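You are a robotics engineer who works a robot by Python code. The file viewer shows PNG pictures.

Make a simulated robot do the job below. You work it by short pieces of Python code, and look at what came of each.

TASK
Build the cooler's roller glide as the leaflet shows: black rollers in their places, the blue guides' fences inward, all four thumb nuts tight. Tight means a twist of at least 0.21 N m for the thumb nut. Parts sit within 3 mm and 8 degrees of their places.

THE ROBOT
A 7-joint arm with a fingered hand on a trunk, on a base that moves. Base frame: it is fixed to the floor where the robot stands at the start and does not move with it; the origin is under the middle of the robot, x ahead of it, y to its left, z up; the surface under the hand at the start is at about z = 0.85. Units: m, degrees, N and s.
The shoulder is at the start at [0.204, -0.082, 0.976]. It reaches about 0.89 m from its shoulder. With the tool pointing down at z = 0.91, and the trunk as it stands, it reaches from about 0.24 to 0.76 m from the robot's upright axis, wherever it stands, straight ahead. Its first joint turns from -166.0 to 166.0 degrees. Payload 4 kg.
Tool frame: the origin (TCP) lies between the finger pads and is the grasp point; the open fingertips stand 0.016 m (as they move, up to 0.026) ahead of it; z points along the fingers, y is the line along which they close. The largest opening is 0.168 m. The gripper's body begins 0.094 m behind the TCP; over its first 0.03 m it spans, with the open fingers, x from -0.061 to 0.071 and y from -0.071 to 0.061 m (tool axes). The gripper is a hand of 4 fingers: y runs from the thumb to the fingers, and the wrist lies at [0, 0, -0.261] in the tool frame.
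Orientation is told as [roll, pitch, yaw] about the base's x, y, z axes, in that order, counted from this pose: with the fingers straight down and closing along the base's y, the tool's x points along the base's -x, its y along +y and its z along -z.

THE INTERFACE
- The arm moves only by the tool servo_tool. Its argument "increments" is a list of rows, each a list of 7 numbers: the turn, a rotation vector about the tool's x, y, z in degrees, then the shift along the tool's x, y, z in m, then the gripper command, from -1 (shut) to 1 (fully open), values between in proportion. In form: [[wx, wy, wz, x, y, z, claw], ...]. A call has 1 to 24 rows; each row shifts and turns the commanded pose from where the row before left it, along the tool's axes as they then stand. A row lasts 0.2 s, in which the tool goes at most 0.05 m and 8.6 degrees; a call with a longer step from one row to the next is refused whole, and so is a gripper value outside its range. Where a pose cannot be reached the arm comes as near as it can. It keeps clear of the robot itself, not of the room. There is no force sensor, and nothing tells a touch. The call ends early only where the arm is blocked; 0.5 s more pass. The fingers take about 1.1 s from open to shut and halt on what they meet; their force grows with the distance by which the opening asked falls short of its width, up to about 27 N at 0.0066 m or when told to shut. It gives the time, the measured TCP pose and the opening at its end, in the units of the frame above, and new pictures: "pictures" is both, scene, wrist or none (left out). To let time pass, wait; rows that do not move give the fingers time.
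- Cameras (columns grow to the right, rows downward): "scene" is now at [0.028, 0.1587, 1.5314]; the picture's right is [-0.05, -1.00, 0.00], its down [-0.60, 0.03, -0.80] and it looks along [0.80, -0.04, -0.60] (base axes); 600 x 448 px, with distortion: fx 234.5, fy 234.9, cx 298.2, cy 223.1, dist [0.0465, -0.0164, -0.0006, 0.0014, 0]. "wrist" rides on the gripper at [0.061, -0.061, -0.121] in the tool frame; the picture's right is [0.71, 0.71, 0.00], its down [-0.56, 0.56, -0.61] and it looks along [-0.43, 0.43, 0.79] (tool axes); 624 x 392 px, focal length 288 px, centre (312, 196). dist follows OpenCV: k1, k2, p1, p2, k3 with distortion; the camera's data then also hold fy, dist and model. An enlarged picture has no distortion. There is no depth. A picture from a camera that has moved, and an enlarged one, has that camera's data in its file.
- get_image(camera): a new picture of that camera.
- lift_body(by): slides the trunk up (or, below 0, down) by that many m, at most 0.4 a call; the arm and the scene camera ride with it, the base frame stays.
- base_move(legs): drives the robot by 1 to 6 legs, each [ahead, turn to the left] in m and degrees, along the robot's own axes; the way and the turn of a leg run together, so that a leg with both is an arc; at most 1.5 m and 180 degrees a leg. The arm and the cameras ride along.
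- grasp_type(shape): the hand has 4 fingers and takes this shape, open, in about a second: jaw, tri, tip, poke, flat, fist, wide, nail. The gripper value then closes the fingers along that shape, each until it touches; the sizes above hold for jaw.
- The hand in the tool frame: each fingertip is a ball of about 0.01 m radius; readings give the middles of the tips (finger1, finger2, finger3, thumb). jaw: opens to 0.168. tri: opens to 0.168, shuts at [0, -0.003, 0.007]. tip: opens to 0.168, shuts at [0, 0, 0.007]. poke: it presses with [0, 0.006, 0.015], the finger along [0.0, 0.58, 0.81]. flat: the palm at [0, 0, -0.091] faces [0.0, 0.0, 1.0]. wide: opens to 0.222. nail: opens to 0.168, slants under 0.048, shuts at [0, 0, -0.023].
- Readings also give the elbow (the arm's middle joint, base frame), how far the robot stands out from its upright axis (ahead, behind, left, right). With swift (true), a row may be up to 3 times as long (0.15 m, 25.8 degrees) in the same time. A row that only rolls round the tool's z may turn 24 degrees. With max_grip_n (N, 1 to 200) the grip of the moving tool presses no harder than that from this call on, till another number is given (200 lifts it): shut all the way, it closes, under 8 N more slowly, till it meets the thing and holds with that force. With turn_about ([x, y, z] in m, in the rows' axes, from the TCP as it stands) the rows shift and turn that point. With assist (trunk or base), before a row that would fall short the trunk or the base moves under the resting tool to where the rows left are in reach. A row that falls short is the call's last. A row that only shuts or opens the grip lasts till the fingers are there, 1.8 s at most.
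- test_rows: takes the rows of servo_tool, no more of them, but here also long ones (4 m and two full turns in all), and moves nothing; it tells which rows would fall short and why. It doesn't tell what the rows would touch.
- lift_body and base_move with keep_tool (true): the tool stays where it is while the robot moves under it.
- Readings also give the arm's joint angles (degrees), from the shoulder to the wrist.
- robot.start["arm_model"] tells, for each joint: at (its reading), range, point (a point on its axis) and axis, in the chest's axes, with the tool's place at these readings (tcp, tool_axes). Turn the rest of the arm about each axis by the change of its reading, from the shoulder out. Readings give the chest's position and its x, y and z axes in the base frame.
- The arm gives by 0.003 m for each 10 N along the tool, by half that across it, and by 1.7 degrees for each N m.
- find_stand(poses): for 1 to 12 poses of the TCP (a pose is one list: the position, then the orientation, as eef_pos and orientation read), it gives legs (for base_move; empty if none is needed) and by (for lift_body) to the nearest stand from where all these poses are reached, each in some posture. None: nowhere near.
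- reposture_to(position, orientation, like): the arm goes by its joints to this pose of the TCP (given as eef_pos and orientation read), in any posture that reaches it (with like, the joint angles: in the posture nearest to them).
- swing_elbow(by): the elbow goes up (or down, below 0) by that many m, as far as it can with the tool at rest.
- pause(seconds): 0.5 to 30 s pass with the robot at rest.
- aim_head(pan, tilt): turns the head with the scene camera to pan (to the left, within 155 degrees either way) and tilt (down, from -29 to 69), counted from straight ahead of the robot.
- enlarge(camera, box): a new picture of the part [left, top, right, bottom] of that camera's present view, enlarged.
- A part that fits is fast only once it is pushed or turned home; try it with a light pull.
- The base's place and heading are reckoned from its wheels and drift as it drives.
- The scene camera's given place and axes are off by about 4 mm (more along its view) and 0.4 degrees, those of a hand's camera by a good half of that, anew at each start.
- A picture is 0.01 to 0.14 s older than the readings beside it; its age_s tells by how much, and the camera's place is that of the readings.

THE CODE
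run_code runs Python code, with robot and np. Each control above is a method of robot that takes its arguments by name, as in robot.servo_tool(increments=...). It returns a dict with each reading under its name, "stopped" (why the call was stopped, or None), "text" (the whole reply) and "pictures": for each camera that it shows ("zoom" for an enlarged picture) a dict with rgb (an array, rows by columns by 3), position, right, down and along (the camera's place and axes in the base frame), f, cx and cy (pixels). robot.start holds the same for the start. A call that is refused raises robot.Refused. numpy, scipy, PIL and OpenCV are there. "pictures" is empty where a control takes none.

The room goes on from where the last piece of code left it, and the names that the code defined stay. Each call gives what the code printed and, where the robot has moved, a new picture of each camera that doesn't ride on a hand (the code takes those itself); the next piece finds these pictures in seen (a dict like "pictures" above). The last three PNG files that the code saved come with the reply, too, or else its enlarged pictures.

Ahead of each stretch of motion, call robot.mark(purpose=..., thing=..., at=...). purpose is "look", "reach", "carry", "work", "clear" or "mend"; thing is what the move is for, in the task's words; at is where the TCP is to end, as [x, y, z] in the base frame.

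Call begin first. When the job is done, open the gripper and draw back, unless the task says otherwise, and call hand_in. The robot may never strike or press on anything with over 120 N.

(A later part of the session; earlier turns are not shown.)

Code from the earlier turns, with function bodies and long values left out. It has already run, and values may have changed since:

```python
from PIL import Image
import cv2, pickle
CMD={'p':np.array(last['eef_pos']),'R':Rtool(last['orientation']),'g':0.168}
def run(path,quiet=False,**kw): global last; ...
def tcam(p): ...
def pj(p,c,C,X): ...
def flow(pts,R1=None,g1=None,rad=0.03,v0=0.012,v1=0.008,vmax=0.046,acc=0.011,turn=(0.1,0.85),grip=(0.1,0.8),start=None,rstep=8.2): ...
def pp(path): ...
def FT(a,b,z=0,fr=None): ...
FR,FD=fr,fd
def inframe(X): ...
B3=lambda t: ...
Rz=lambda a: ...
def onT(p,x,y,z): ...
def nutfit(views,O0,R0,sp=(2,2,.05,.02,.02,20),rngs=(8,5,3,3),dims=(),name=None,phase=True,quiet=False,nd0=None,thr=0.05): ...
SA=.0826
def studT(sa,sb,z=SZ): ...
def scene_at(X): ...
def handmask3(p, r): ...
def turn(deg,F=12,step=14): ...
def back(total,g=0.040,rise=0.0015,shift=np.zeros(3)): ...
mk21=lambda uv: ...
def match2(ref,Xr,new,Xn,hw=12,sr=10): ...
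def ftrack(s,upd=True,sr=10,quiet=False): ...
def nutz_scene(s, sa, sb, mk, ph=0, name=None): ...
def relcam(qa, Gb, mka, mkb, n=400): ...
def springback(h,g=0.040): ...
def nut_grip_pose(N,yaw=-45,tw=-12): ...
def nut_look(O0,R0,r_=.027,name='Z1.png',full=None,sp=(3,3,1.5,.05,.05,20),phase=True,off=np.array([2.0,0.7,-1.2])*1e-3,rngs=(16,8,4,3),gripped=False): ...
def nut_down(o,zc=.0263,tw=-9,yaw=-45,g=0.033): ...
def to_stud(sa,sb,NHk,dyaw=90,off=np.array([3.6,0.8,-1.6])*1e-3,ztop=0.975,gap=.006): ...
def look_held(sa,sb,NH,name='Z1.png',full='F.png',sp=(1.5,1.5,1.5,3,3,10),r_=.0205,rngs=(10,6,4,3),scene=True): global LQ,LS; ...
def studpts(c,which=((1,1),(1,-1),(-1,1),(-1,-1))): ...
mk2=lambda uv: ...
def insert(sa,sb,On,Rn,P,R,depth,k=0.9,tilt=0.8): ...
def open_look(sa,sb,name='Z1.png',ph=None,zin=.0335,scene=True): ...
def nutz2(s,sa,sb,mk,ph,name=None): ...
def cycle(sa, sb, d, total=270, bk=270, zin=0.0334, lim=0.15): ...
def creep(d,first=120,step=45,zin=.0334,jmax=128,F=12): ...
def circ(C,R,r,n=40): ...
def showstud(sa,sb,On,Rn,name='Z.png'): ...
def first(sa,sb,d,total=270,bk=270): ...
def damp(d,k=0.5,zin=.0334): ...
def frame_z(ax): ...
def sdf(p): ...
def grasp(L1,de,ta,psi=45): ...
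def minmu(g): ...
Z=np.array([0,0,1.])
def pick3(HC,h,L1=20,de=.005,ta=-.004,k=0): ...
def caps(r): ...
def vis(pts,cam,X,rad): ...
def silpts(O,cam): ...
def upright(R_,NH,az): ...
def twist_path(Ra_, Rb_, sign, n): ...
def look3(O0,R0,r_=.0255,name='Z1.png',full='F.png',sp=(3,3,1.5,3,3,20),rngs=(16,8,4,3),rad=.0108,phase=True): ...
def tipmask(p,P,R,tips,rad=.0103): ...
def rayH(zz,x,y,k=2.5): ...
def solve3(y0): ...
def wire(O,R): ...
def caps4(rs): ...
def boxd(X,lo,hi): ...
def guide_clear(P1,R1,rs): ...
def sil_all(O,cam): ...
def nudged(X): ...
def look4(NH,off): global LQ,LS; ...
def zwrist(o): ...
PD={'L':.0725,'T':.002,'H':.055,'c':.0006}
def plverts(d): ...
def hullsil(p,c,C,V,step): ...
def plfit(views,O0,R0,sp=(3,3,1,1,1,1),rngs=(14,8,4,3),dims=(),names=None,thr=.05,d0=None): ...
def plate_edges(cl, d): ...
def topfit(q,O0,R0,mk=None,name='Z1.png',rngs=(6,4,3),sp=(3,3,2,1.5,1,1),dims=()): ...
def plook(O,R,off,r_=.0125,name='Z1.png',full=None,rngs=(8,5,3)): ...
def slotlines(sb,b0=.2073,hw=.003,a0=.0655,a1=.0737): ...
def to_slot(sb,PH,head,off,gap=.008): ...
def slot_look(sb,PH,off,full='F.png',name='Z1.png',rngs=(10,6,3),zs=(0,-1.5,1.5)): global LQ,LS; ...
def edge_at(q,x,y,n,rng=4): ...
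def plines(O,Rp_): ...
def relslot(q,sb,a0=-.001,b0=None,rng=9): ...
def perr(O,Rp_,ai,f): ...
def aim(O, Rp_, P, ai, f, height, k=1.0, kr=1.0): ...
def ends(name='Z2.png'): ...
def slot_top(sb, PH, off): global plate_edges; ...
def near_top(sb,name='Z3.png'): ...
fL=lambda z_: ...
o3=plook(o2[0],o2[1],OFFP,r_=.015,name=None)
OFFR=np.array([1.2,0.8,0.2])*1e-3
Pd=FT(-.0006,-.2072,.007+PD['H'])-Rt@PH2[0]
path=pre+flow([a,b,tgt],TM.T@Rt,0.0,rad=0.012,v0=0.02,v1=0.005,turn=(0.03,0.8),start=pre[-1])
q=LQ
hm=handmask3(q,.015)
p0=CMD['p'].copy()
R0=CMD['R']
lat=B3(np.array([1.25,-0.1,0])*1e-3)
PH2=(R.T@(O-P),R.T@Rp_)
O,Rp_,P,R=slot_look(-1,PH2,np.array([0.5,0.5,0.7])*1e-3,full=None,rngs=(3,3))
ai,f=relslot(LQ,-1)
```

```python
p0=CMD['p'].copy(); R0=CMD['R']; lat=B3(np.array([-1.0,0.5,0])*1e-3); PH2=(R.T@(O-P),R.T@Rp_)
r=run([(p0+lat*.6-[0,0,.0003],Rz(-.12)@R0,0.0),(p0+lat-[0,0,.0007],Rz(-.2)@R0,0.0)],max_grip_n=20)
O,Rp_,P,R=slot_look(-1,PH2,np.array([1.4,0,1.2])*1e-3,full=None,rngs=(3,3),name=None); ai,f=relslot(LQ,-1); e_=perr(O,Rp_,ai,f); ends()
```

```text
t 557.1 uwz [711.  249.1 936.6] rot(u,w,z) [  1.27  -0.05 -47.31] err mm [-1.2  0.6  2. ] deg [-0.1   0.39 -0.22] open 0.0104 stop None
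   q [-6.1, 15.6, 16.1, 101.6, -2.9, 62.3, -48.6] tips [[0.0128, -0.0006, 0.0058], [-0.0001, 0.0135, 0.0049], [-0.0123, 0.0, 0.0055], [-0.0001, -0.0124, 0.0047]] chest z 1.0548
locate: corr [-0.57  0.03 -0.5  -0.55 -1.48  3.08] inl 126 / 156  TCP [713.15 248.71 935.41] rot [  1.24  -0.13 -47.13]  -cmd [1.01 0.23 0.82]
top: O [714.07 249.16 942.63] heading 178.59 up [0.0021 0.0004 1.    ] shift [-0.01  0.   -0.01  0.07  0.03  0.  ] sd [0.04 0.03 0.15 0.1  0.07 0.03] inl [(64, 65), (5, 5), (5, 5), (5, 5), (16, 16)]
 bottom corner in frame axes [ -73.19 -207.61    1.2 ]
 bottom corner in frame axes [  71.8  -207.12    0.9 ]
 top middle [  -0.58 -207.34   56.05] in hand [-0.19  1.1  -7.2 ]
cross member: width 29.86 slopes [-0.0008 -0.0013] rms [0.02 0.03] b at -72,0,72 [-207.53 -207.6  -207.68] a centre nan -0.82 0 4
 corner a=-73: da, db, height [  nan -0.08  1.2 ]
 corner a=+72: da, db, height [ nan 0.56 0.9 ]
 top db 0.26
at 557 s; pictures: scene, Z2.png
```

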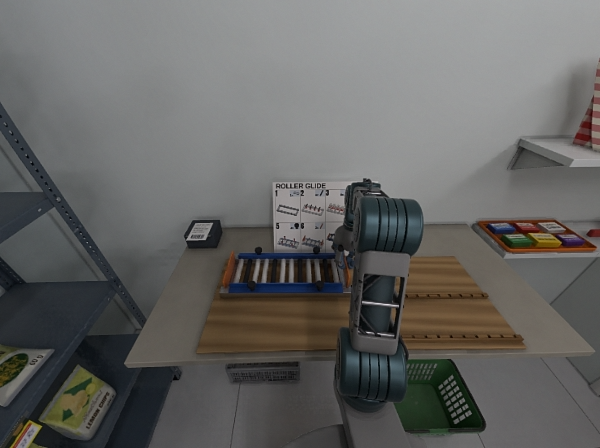

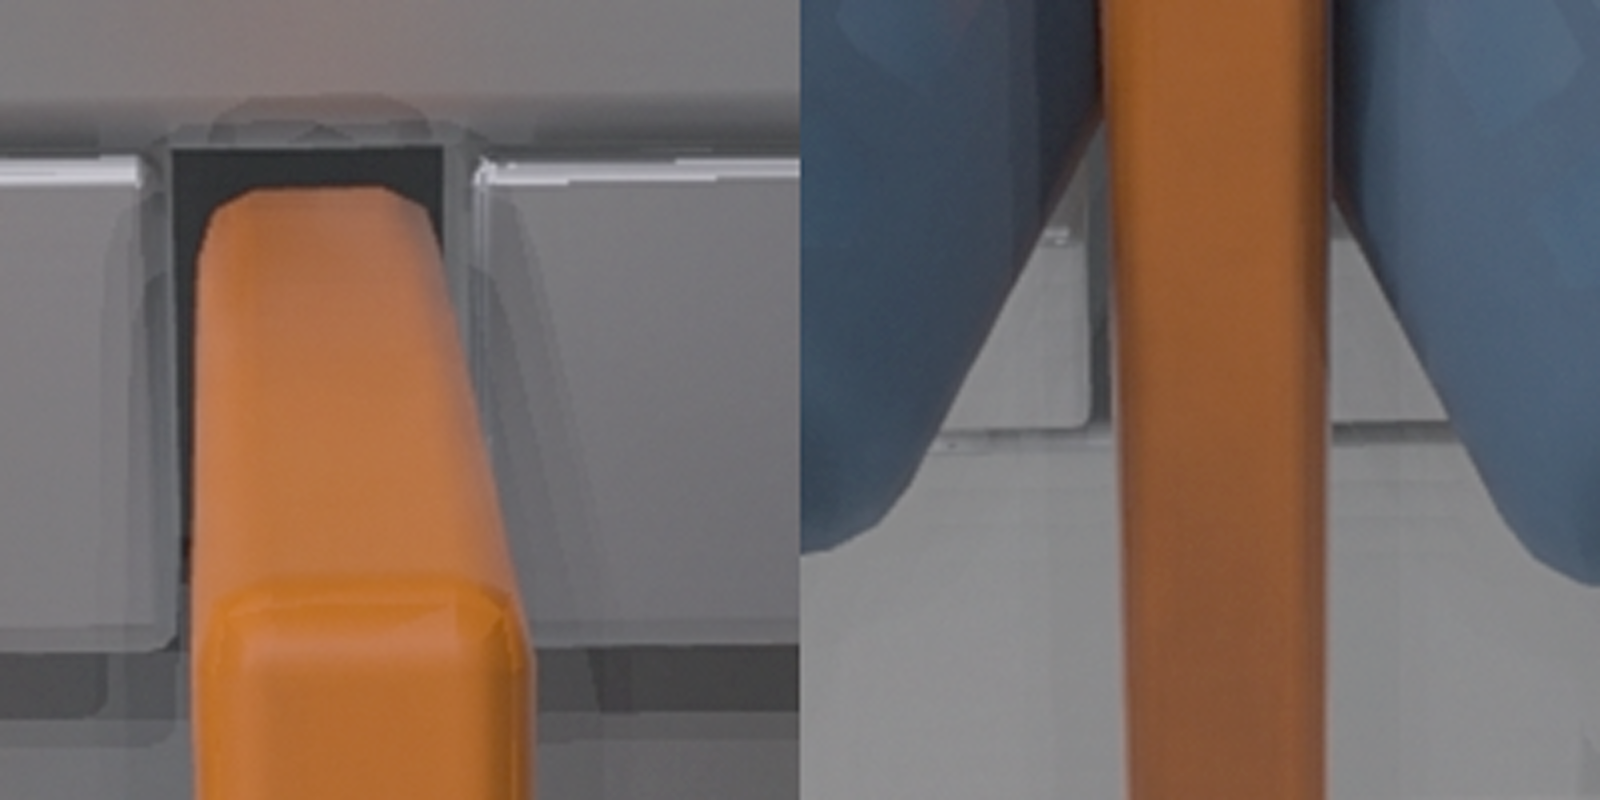

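```python
p0=CMD['p'].copy(); R0=CMD['R']; lat=B3(np.array([0.1,-0.22,0])*1e-3); PH2=(R.T@(O-P),R.T@Rp_); R1=Rz(-.26)@R0
r=run([(p0+lat-[0,0,z_],R1,0.0) for z_ in (0,.0005,.0018,.0035,.005)],max_grip_n=20)
O,Rp_,P,R=slot_look(-1,PH2,np.array([1.2,0.1,1.0])*1e-3,full=None,rngs=(4,3)); ai,f=relslot(LQ,-1); e_=perr(O,Rp_,ai,f); ends()
```

```text
t 558.4 uwz [712.3 249.4 930.4] rot(u,w,z) [  1.48  -0.14 -47.61] err mm [0.  1.1 0.8] deg [ 0.11  0.32 -0.26] open 0.0104 stop None
   q [-6.1, 15.7, 16.6, 102.1, -2.8, 61.4, -48.3] tips [[0.0128, -0.0006, 0.0058], [-0.0001, 0.0135, 0.0049], [-0.0123, 0.0, 0.0055], [-0.0001, -0.0124, 0.0047]] chest z 1.0548
locate: corr [ 0.23 -0.3  -0.98 -2.42 -1.1   0.99] inl 121 / 153  TCP [713.81 247.86 929.7 ] rot [  1.34  -0.2  -47.55]  -cmd [ 1.57 -0.41  0.12]
top: O [714.72 248.25 936.94] heading 178.31 up [-0.0006 -0.0068  1.    ] shift [-0.   -0.03  0.02 -0.31  0.09  0.15] sd [0.04 0.03 0.16 0.12 0.08 0.03] inl [(66, 66), (5, 5), (5, 5), (5, 5), (15, 16)]
 bottom corner in frame axes [ -72.38 -207.75   -4.67]
 bottom corner in frame axes [  72.62 -207.96   -4.61]
 top middle [   0.09 -208.23   50.36] in hand [-0.21  1.07 -7.22]
cross member: width 29.84 slopes [-0.0004 -0.    ] rms [0.02 0.03] b at -72,0,72 [-207.53 -207.55 -207.56] a centre 0.03 -0.76 4 2
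 corner a=-72: da, db, height [ 0.09 -0.22 -4.67]
 corner a=+73: da, db, height [ 0.09 -0.4  -4.61]
 top db -0.68
at 558 s; pictures: scene, Z1.png, Z2.png
```

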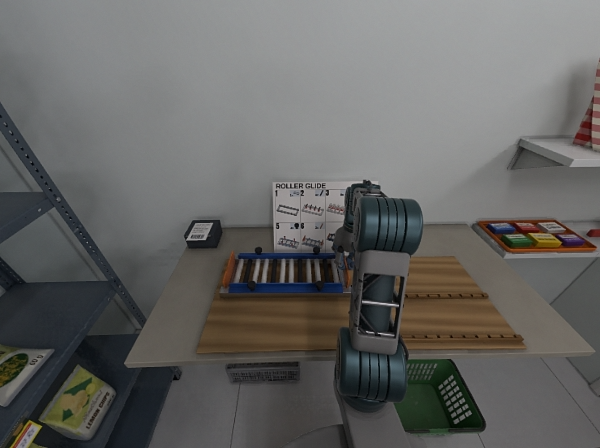

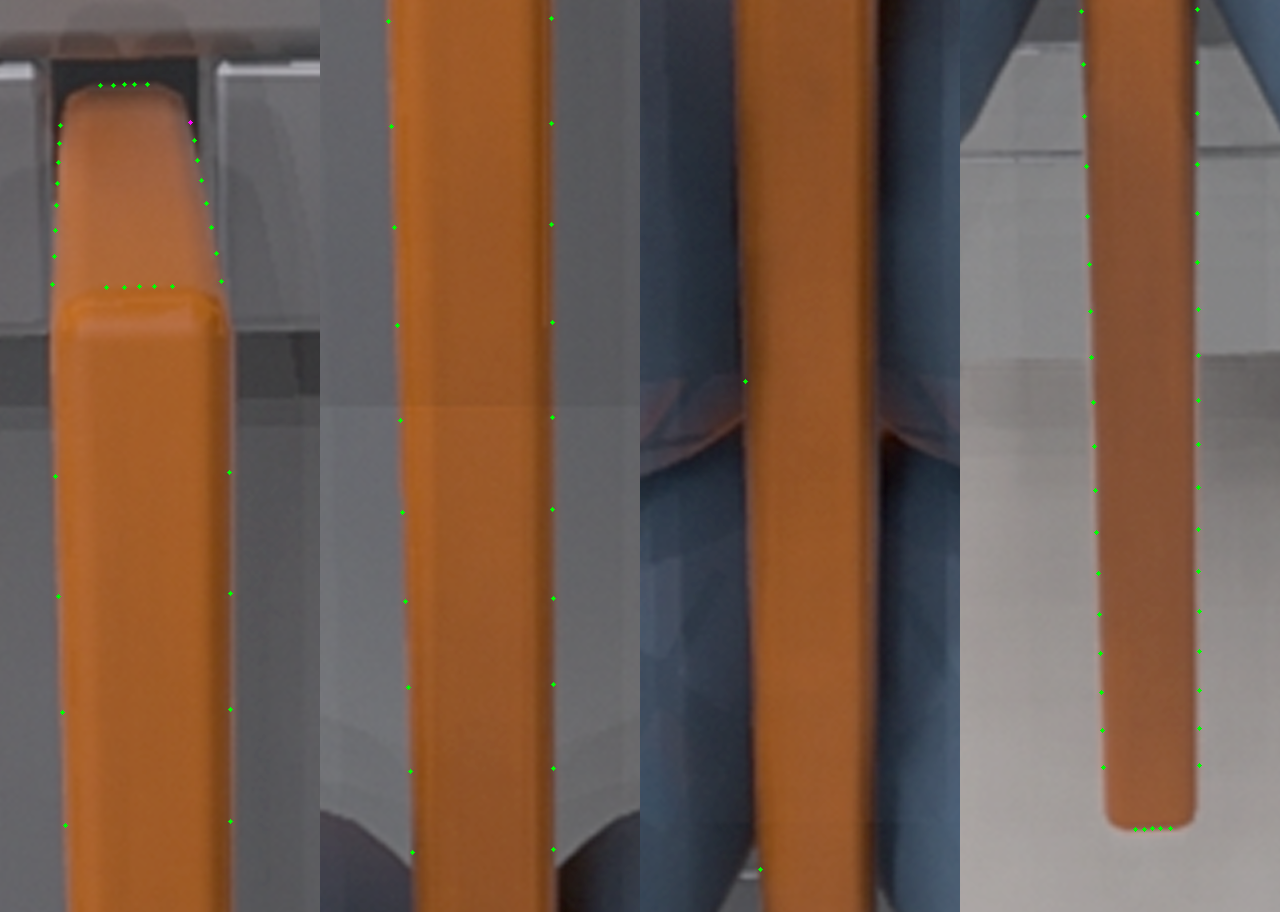

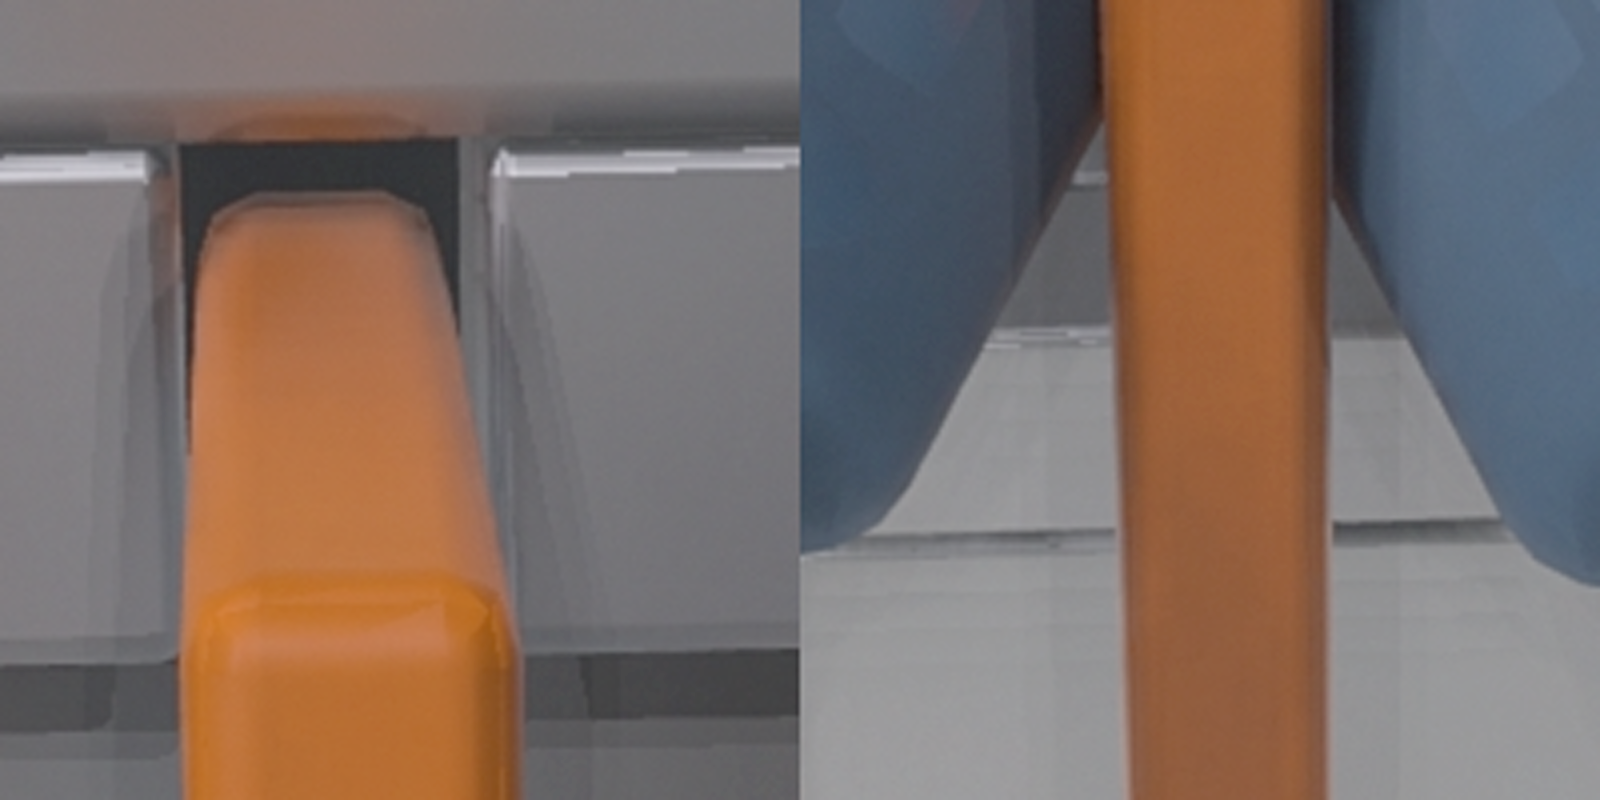

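```python
p0=CMD['p'].copy(); lat=B3(np.array([0,0.3,0])*1e-3); R1=CMD['R']; PH2=(R.T@(O-P),R.T@Rp_)
r=run([(p0+lat-[0,0,z_],R1,0.0) for z_ in (.0015,.0048,.0085,.0115,.0135,.015,.0162)],max_grip_n=20)
pS=p0+lat-[0,0,.013]
O,Rp_,P,R=slot_top(-1,PH2,np.array([1.5,0,3.3])*1e-3); ends()
print('hand height says bottom at',round((inframe(P+R@PH2[0])[2]-PD['H'])*1000,2))
```

```text
t 560.3 uwz [712.6 250.3 915.8] rot(u,w,z) [  1.41  -0.21 -47.61] err mm [0.4 1.7 2.4] deg [ 0.04  0.25 -0.26] open 0.0108 stop None
   q [-6.2, 15.6, 17.8, 103.4, -2.6, 58.8, -48.4] tips [[0.0128, -0.0006, 0.0058], [-0.0001, 0.0135, 0.0049], [-0.0123, 0.0, 0.0055], [-0.0001, -0.0124, 0.0047]] chest z 1.0552
locate: corr [ 0.13  0.25  0.54 -1.01 -1.57  0.34] inl 100 / 135  TCP [714.06 248.72 915.86] rot [  1.35  -0.29 -47.58]  -cmd [1.82 0.16 2.48]
top: O [715.12 249.11 922.69] heading 178.13 up [-0.0068 -0.0015  1.    ] shift [ 0.16  0.   -0.41  0.3   0.27 -0.14] sd [0.12 0.03 0.54 0.19 0.36 0.03] inl [(66, 66), (5, 5), (5, 5), (0, 0), (10, 10)]
 bottom corner in frame axes [ -71.66 -206.93  -19.37]
 bottom corner in frame axes [  73.34 -207.6   -18.4 ]
 top middle [   0.47 -207.36   36.11] in hand [-0.32  1.18 -6.81]
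hand height says bottom at -18.48
at 560 s; pictures: scene, Z1.png, Z2.png
```

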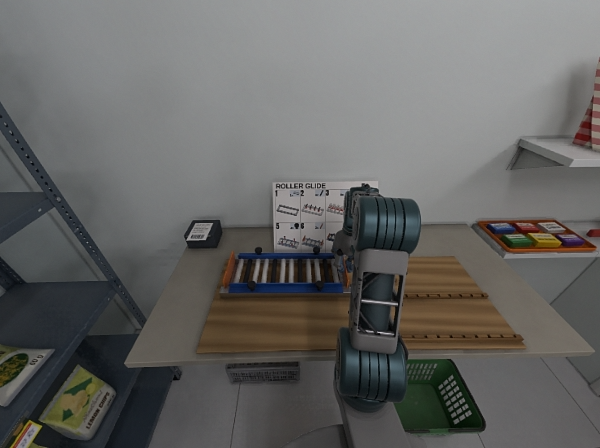

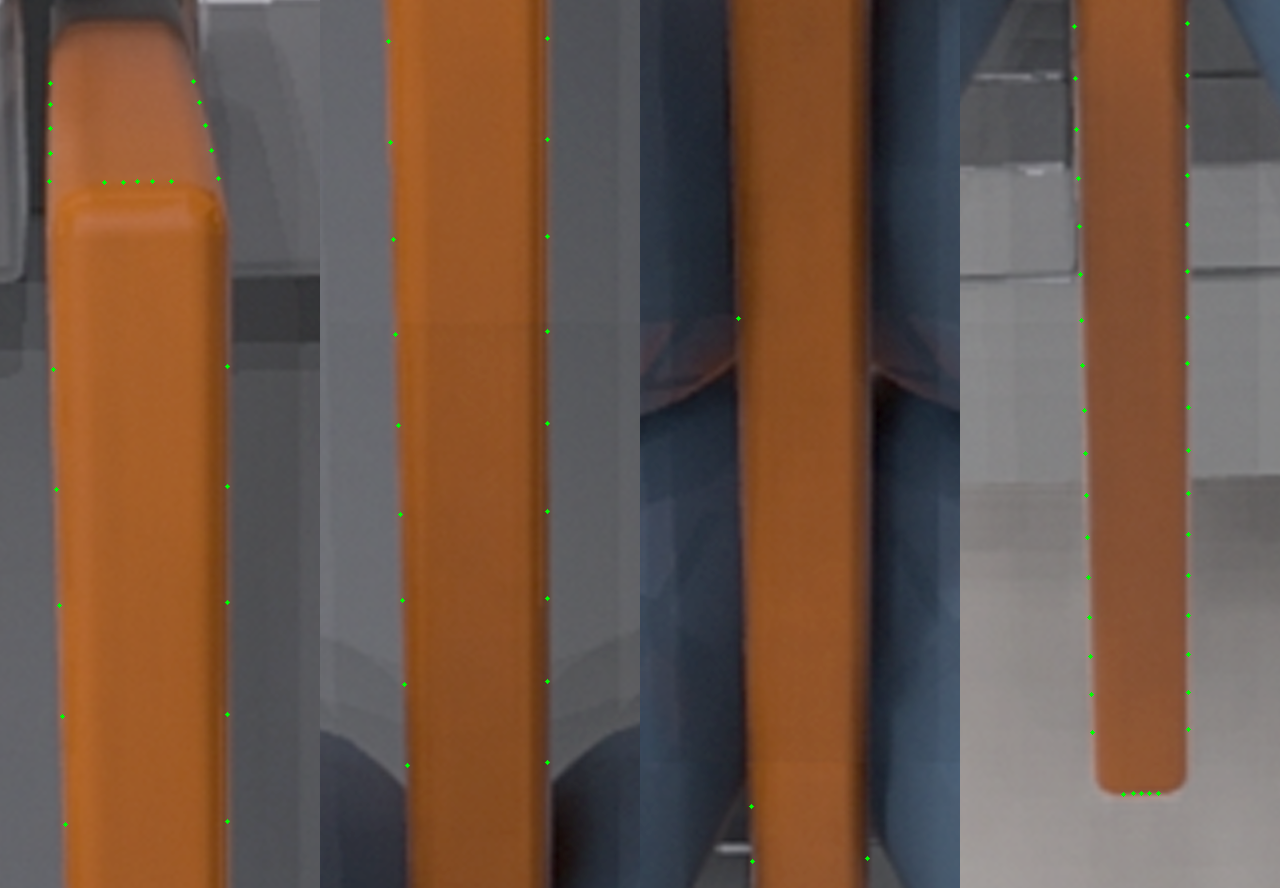

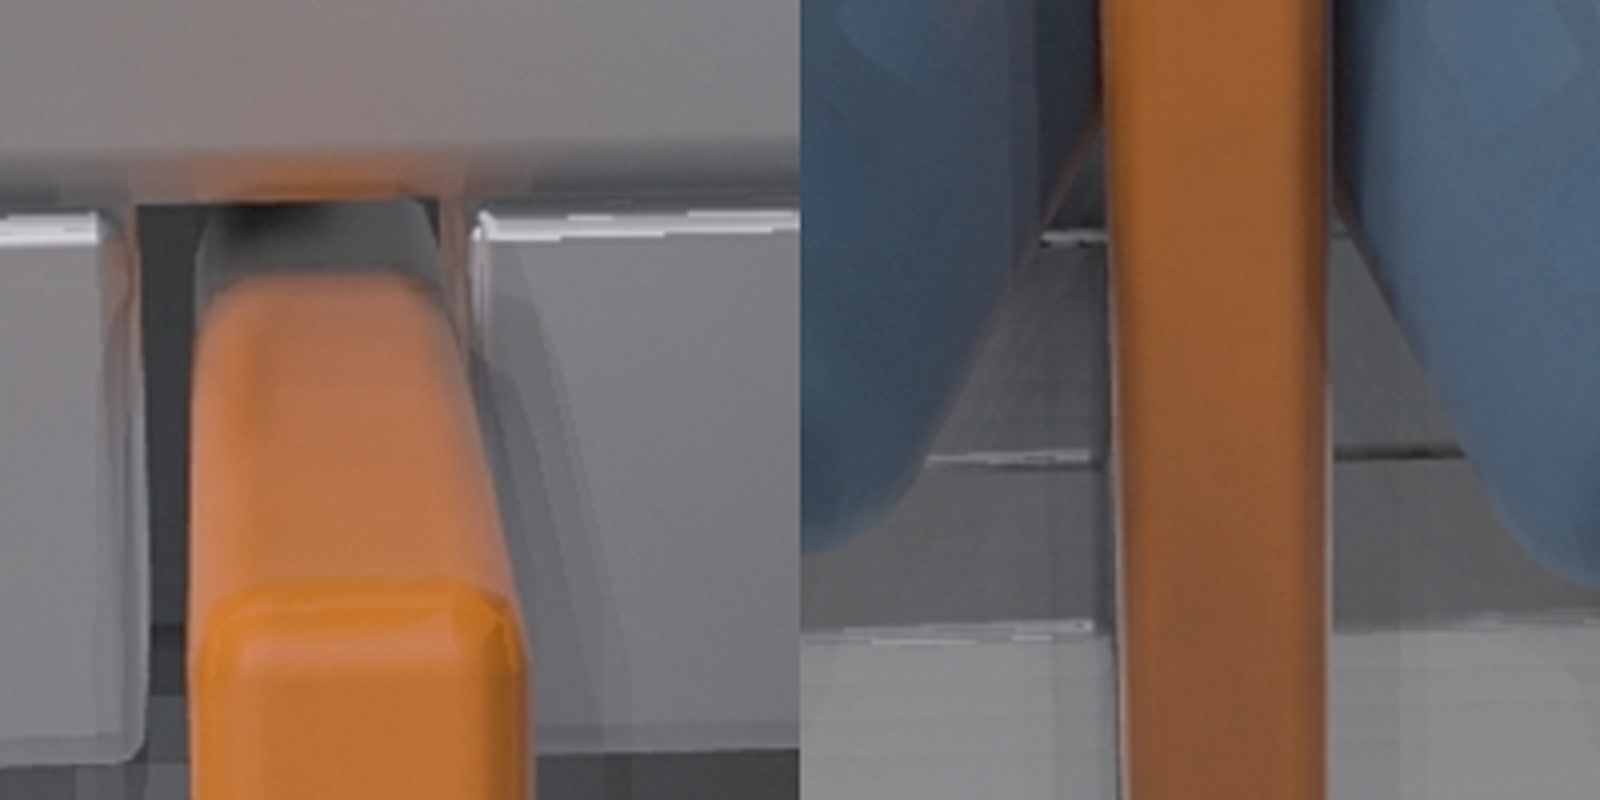

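```python
end=B3(np.array([.62,.03,1.04]))
robot.mark(purpose='clear',thing='orange end plate',at=[float(x) for x in end])
pS=CMD['p']+[0,0,.002]
pre=[(pS,CMD['R'],0.0),(pS,CMD['R'],0.026)]+[(pS+[0,0,z_],CMD['R'],0.026) for z_ in (.004,.012,.024)]
a=pS.copy(); a[2]=.985
path=pre+flow([a,end],None,0.10,rad=0.025,v0=0.014,v1=0.008,grip=(0.35,0.95),start=pre[-1]); pp(path)
r=run(path,max_grip_n=20)
ims=[]
for i,bx in enumerate(([205,225,305,300],[275,225,375,300],[280,195,385,265])):
    z_=robot.enlarge(camera='scene',box=bx)['pictures']['zoom']['rgb']
    Image.fromarray((255*(cv2.resize(z_,None,fx=2.5,fy=2.5,interpolation=cv2.INTER_CUBIC)/255.)**.8).astype(np.uint8)).save('Z%d.png'%(i+1))
```

```text
16 rows
[[ 712.  712.  712.  712.  712.  712.  711.  702.  687.  671.  656.  644.  634.  627.  622.  620.]
 [ 249.  249.  249.  249.  249.  249.  247.  225.  189.  151.  116.   87.   64.   47.   36.   30.]
 [ 915.  915.  919.  927.  939.  952.  973.  991. 1000. 1010. 1018. 1026. 1031. 1036. 1039. 1040.]]
t 564.7 uwz [ 620.2   31.3 1042.4] rot(u,w,z) [  1.47  -0.42 -47.7 ] err mm [0.2 1.3 2.4] deg [ 0.1   0.03 -0.36] open 0.0997 stop None
   q [15.3, 23.9, 6.3, 92.8, -8.5, 81.3, -71.9] tips [[0.0587, -0.0008, 0.0069], [0.0, 0.0587, 0.0069], [-0.0592, 0.0004, 0.0074], [-0.0002, -0.0593, 0.0072]] chest z 1.0553
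at 565 s; pictures: scene, Z1.png, Z2.png, Z3.png
```

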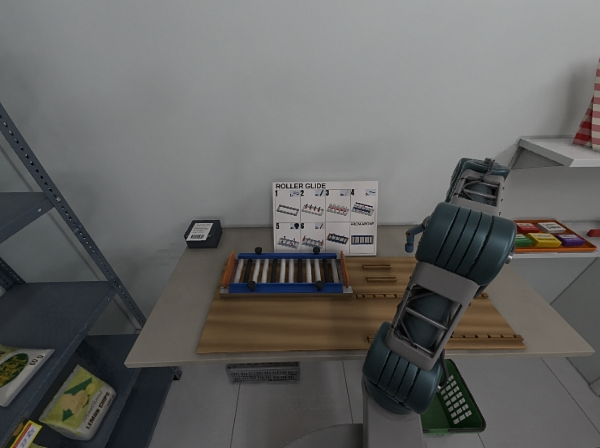

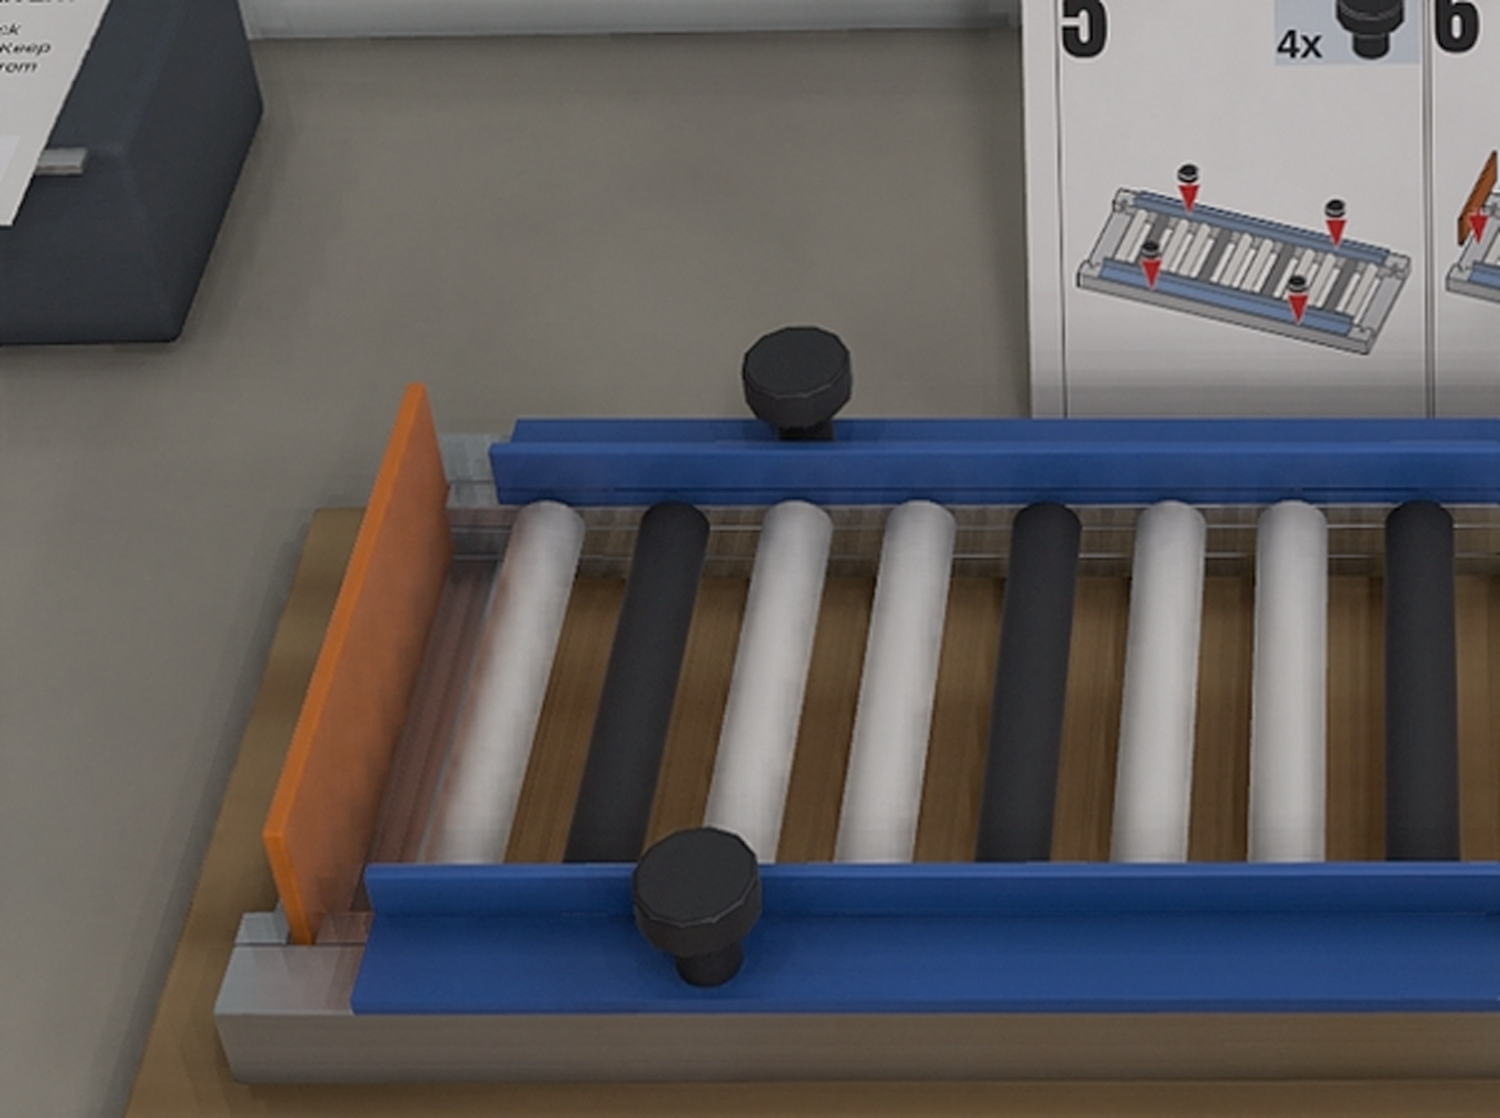

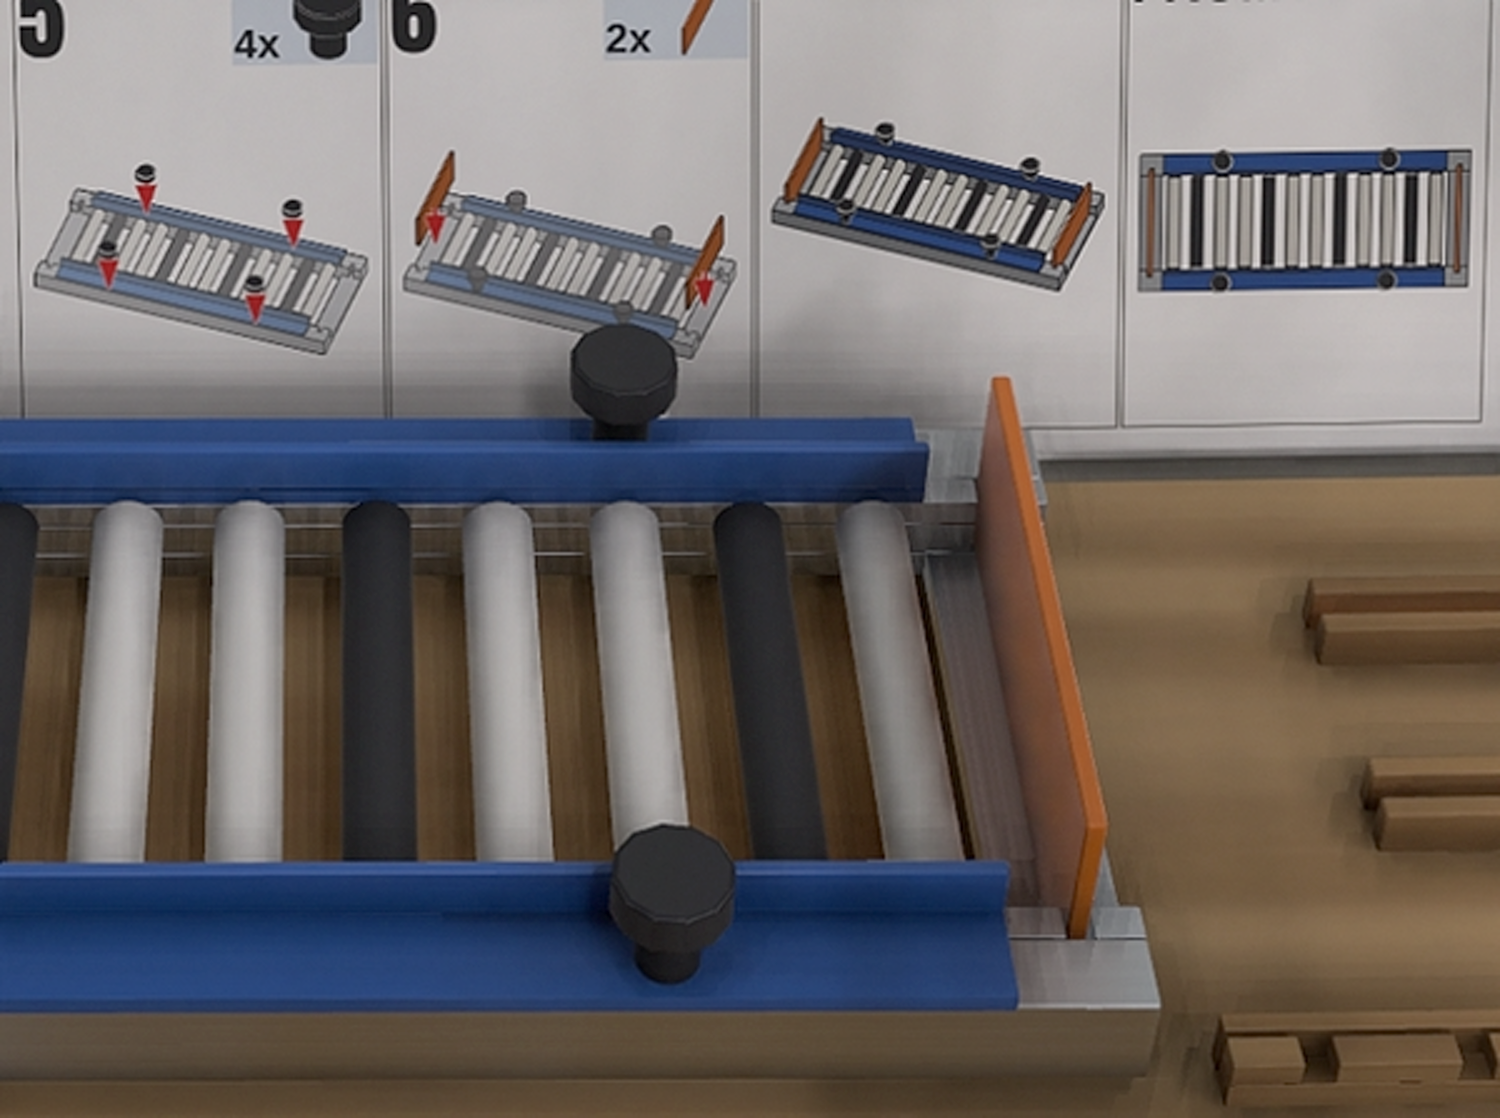

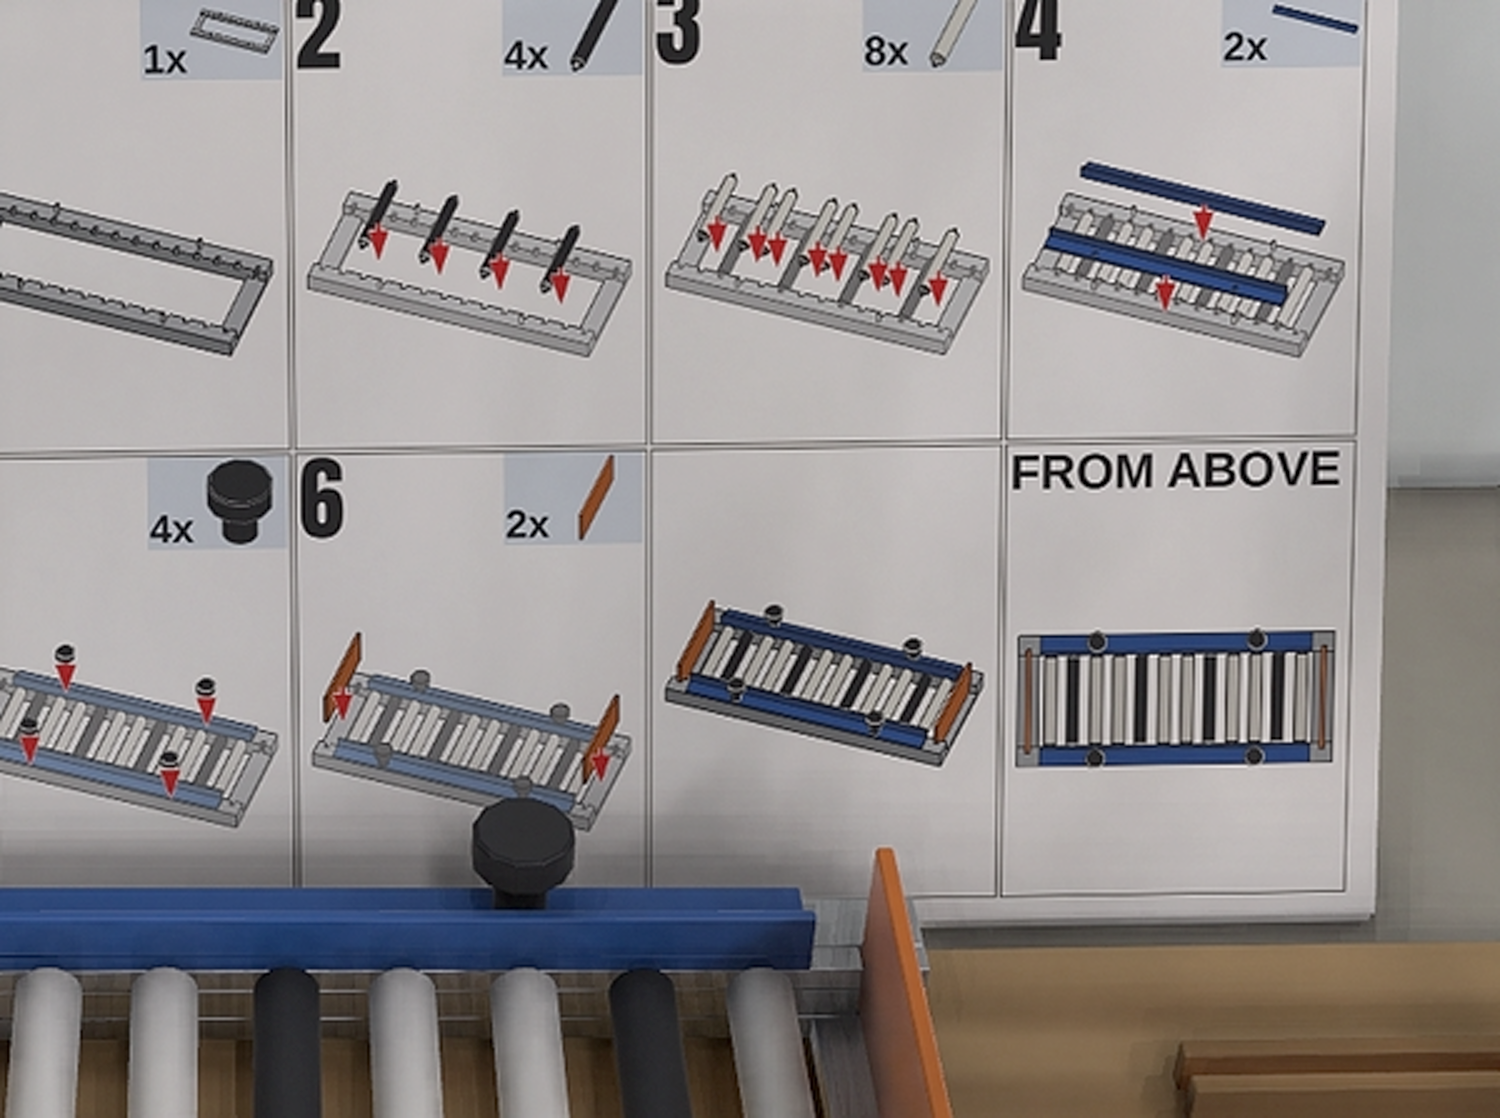

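```python
for sb,nm in ((1,'Z1.png'),(-1,'Z2.png')):
    s=scene_at(FT(0,sb*.207,.02))
    def mk(uv,s=s):
        y=pj(s,*tcam(s),FT(-.066,0,.019))[1]; c,C=tcam(s); top=pj(s,c,C,np.array([FT(a,sb*.207,.037) for a in (-.08,.08)]))
        d=top[1]-top[0]; n=np.array([d[1],-d[0]])/np.linalg.norm(d); return np.abs((uv-top[0])@n)<22
    O_,R_=plfit([(s,mk)],FT(-.0005,sb*.2072,.0368),Rz(np.degrees(FR[2])),sp=(.7,1.5,2,1,1,.5),names=[nm],rngs=(8,6,4,3))
    print('  plate',sb,'top middle in frame',np.round(inframe(O_)*1000,1),'lean',np.round(np.degrees(R_[:2,2]),1))
for sa in (1,-1):
    for sb in (1,-1):
        s=scene_at(studT(sa,sb)+[0,0,.012]); yf=pj(s,*tcam(s),FT(SA-.0129,sb*.112,.0185))[1]-3 if sa>0 else 1e9
        O_,R_=nutfit([(s,lambda uv:uv[:,1]<yf)],studT(sa,sb,.004)+[-.0005,0,0],np.eye(3),sp=(.02,1,1.5,.02,.02,20),thr=.04,rngs=(8,6,4,3),quiet=True)
        print('nut',sa,sb,'stem over rail',round((O_[2]-FR[3])*1000,2))
```

```text
plate: O [725.64 663.34 922.38] heading -1.62 up [ 0.0026 -0.0014  1.    ] shift [-0.11 -0.2  -1.    0.08  0.15 -0.02] sd [0.65 0.36 0.91 0.73 0.5  0.15] inl [(44, 44)]
  plate 1 top middle in frame [ -0.6 207.   35.8] lean [ 0.1 -0.1]
plate: O [714.16 249.72 923.11] heading -1.94 up [0.     0.0026 1.    ] shift [ 0.01  0.42 -0.27 -0.15  0.   -0.33] sd [0.66 0.36 1.29 0.74 0.81 0.23] inl [(34, 38)]
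  plate -1 top middle in frame [  -0.5 -206.8   36.5] lean [0.  0.1]
nut 1 1 stem over rail 4.15
nut 1 -1 stem over rail 4.34
nut -1 1 stem over rail 4.46
nut -1 -1 stem over rail 4.43
at 565 s; pictures: Z1.png, Z2.png
```

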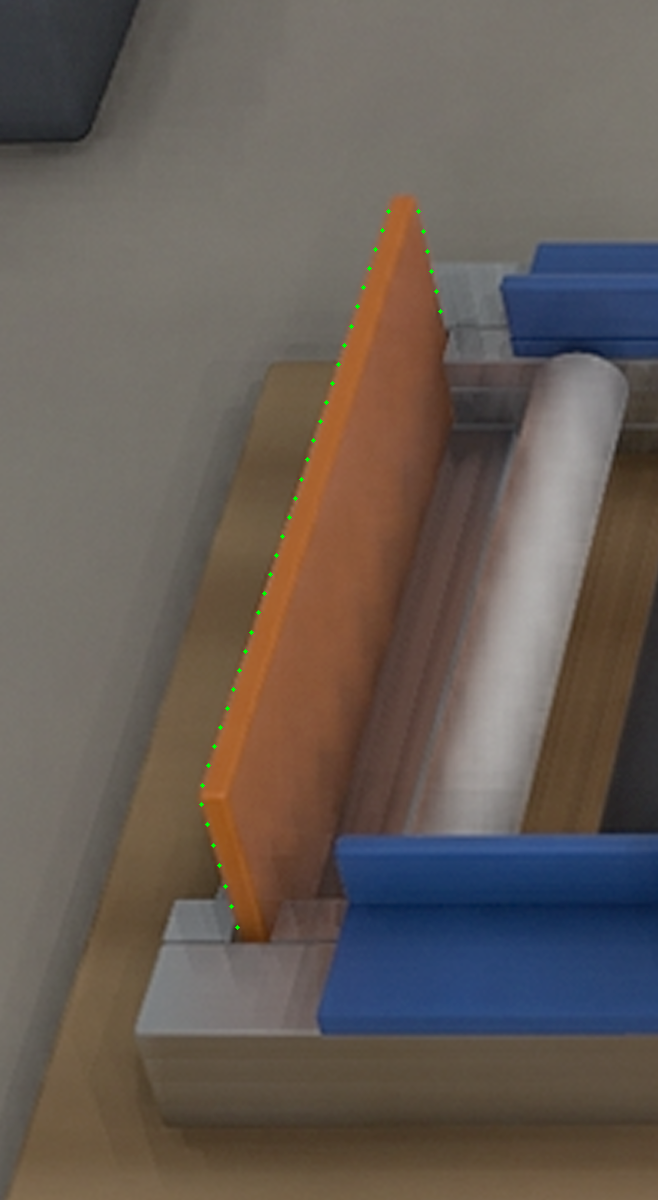

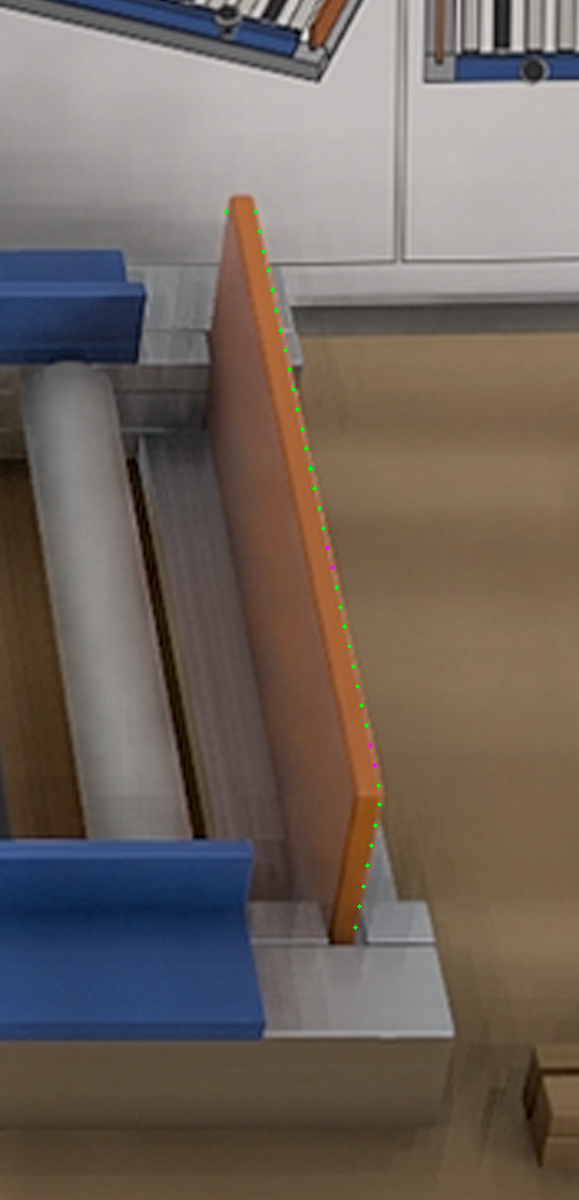

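Request:
hand_in()

```text
Handed in.
```

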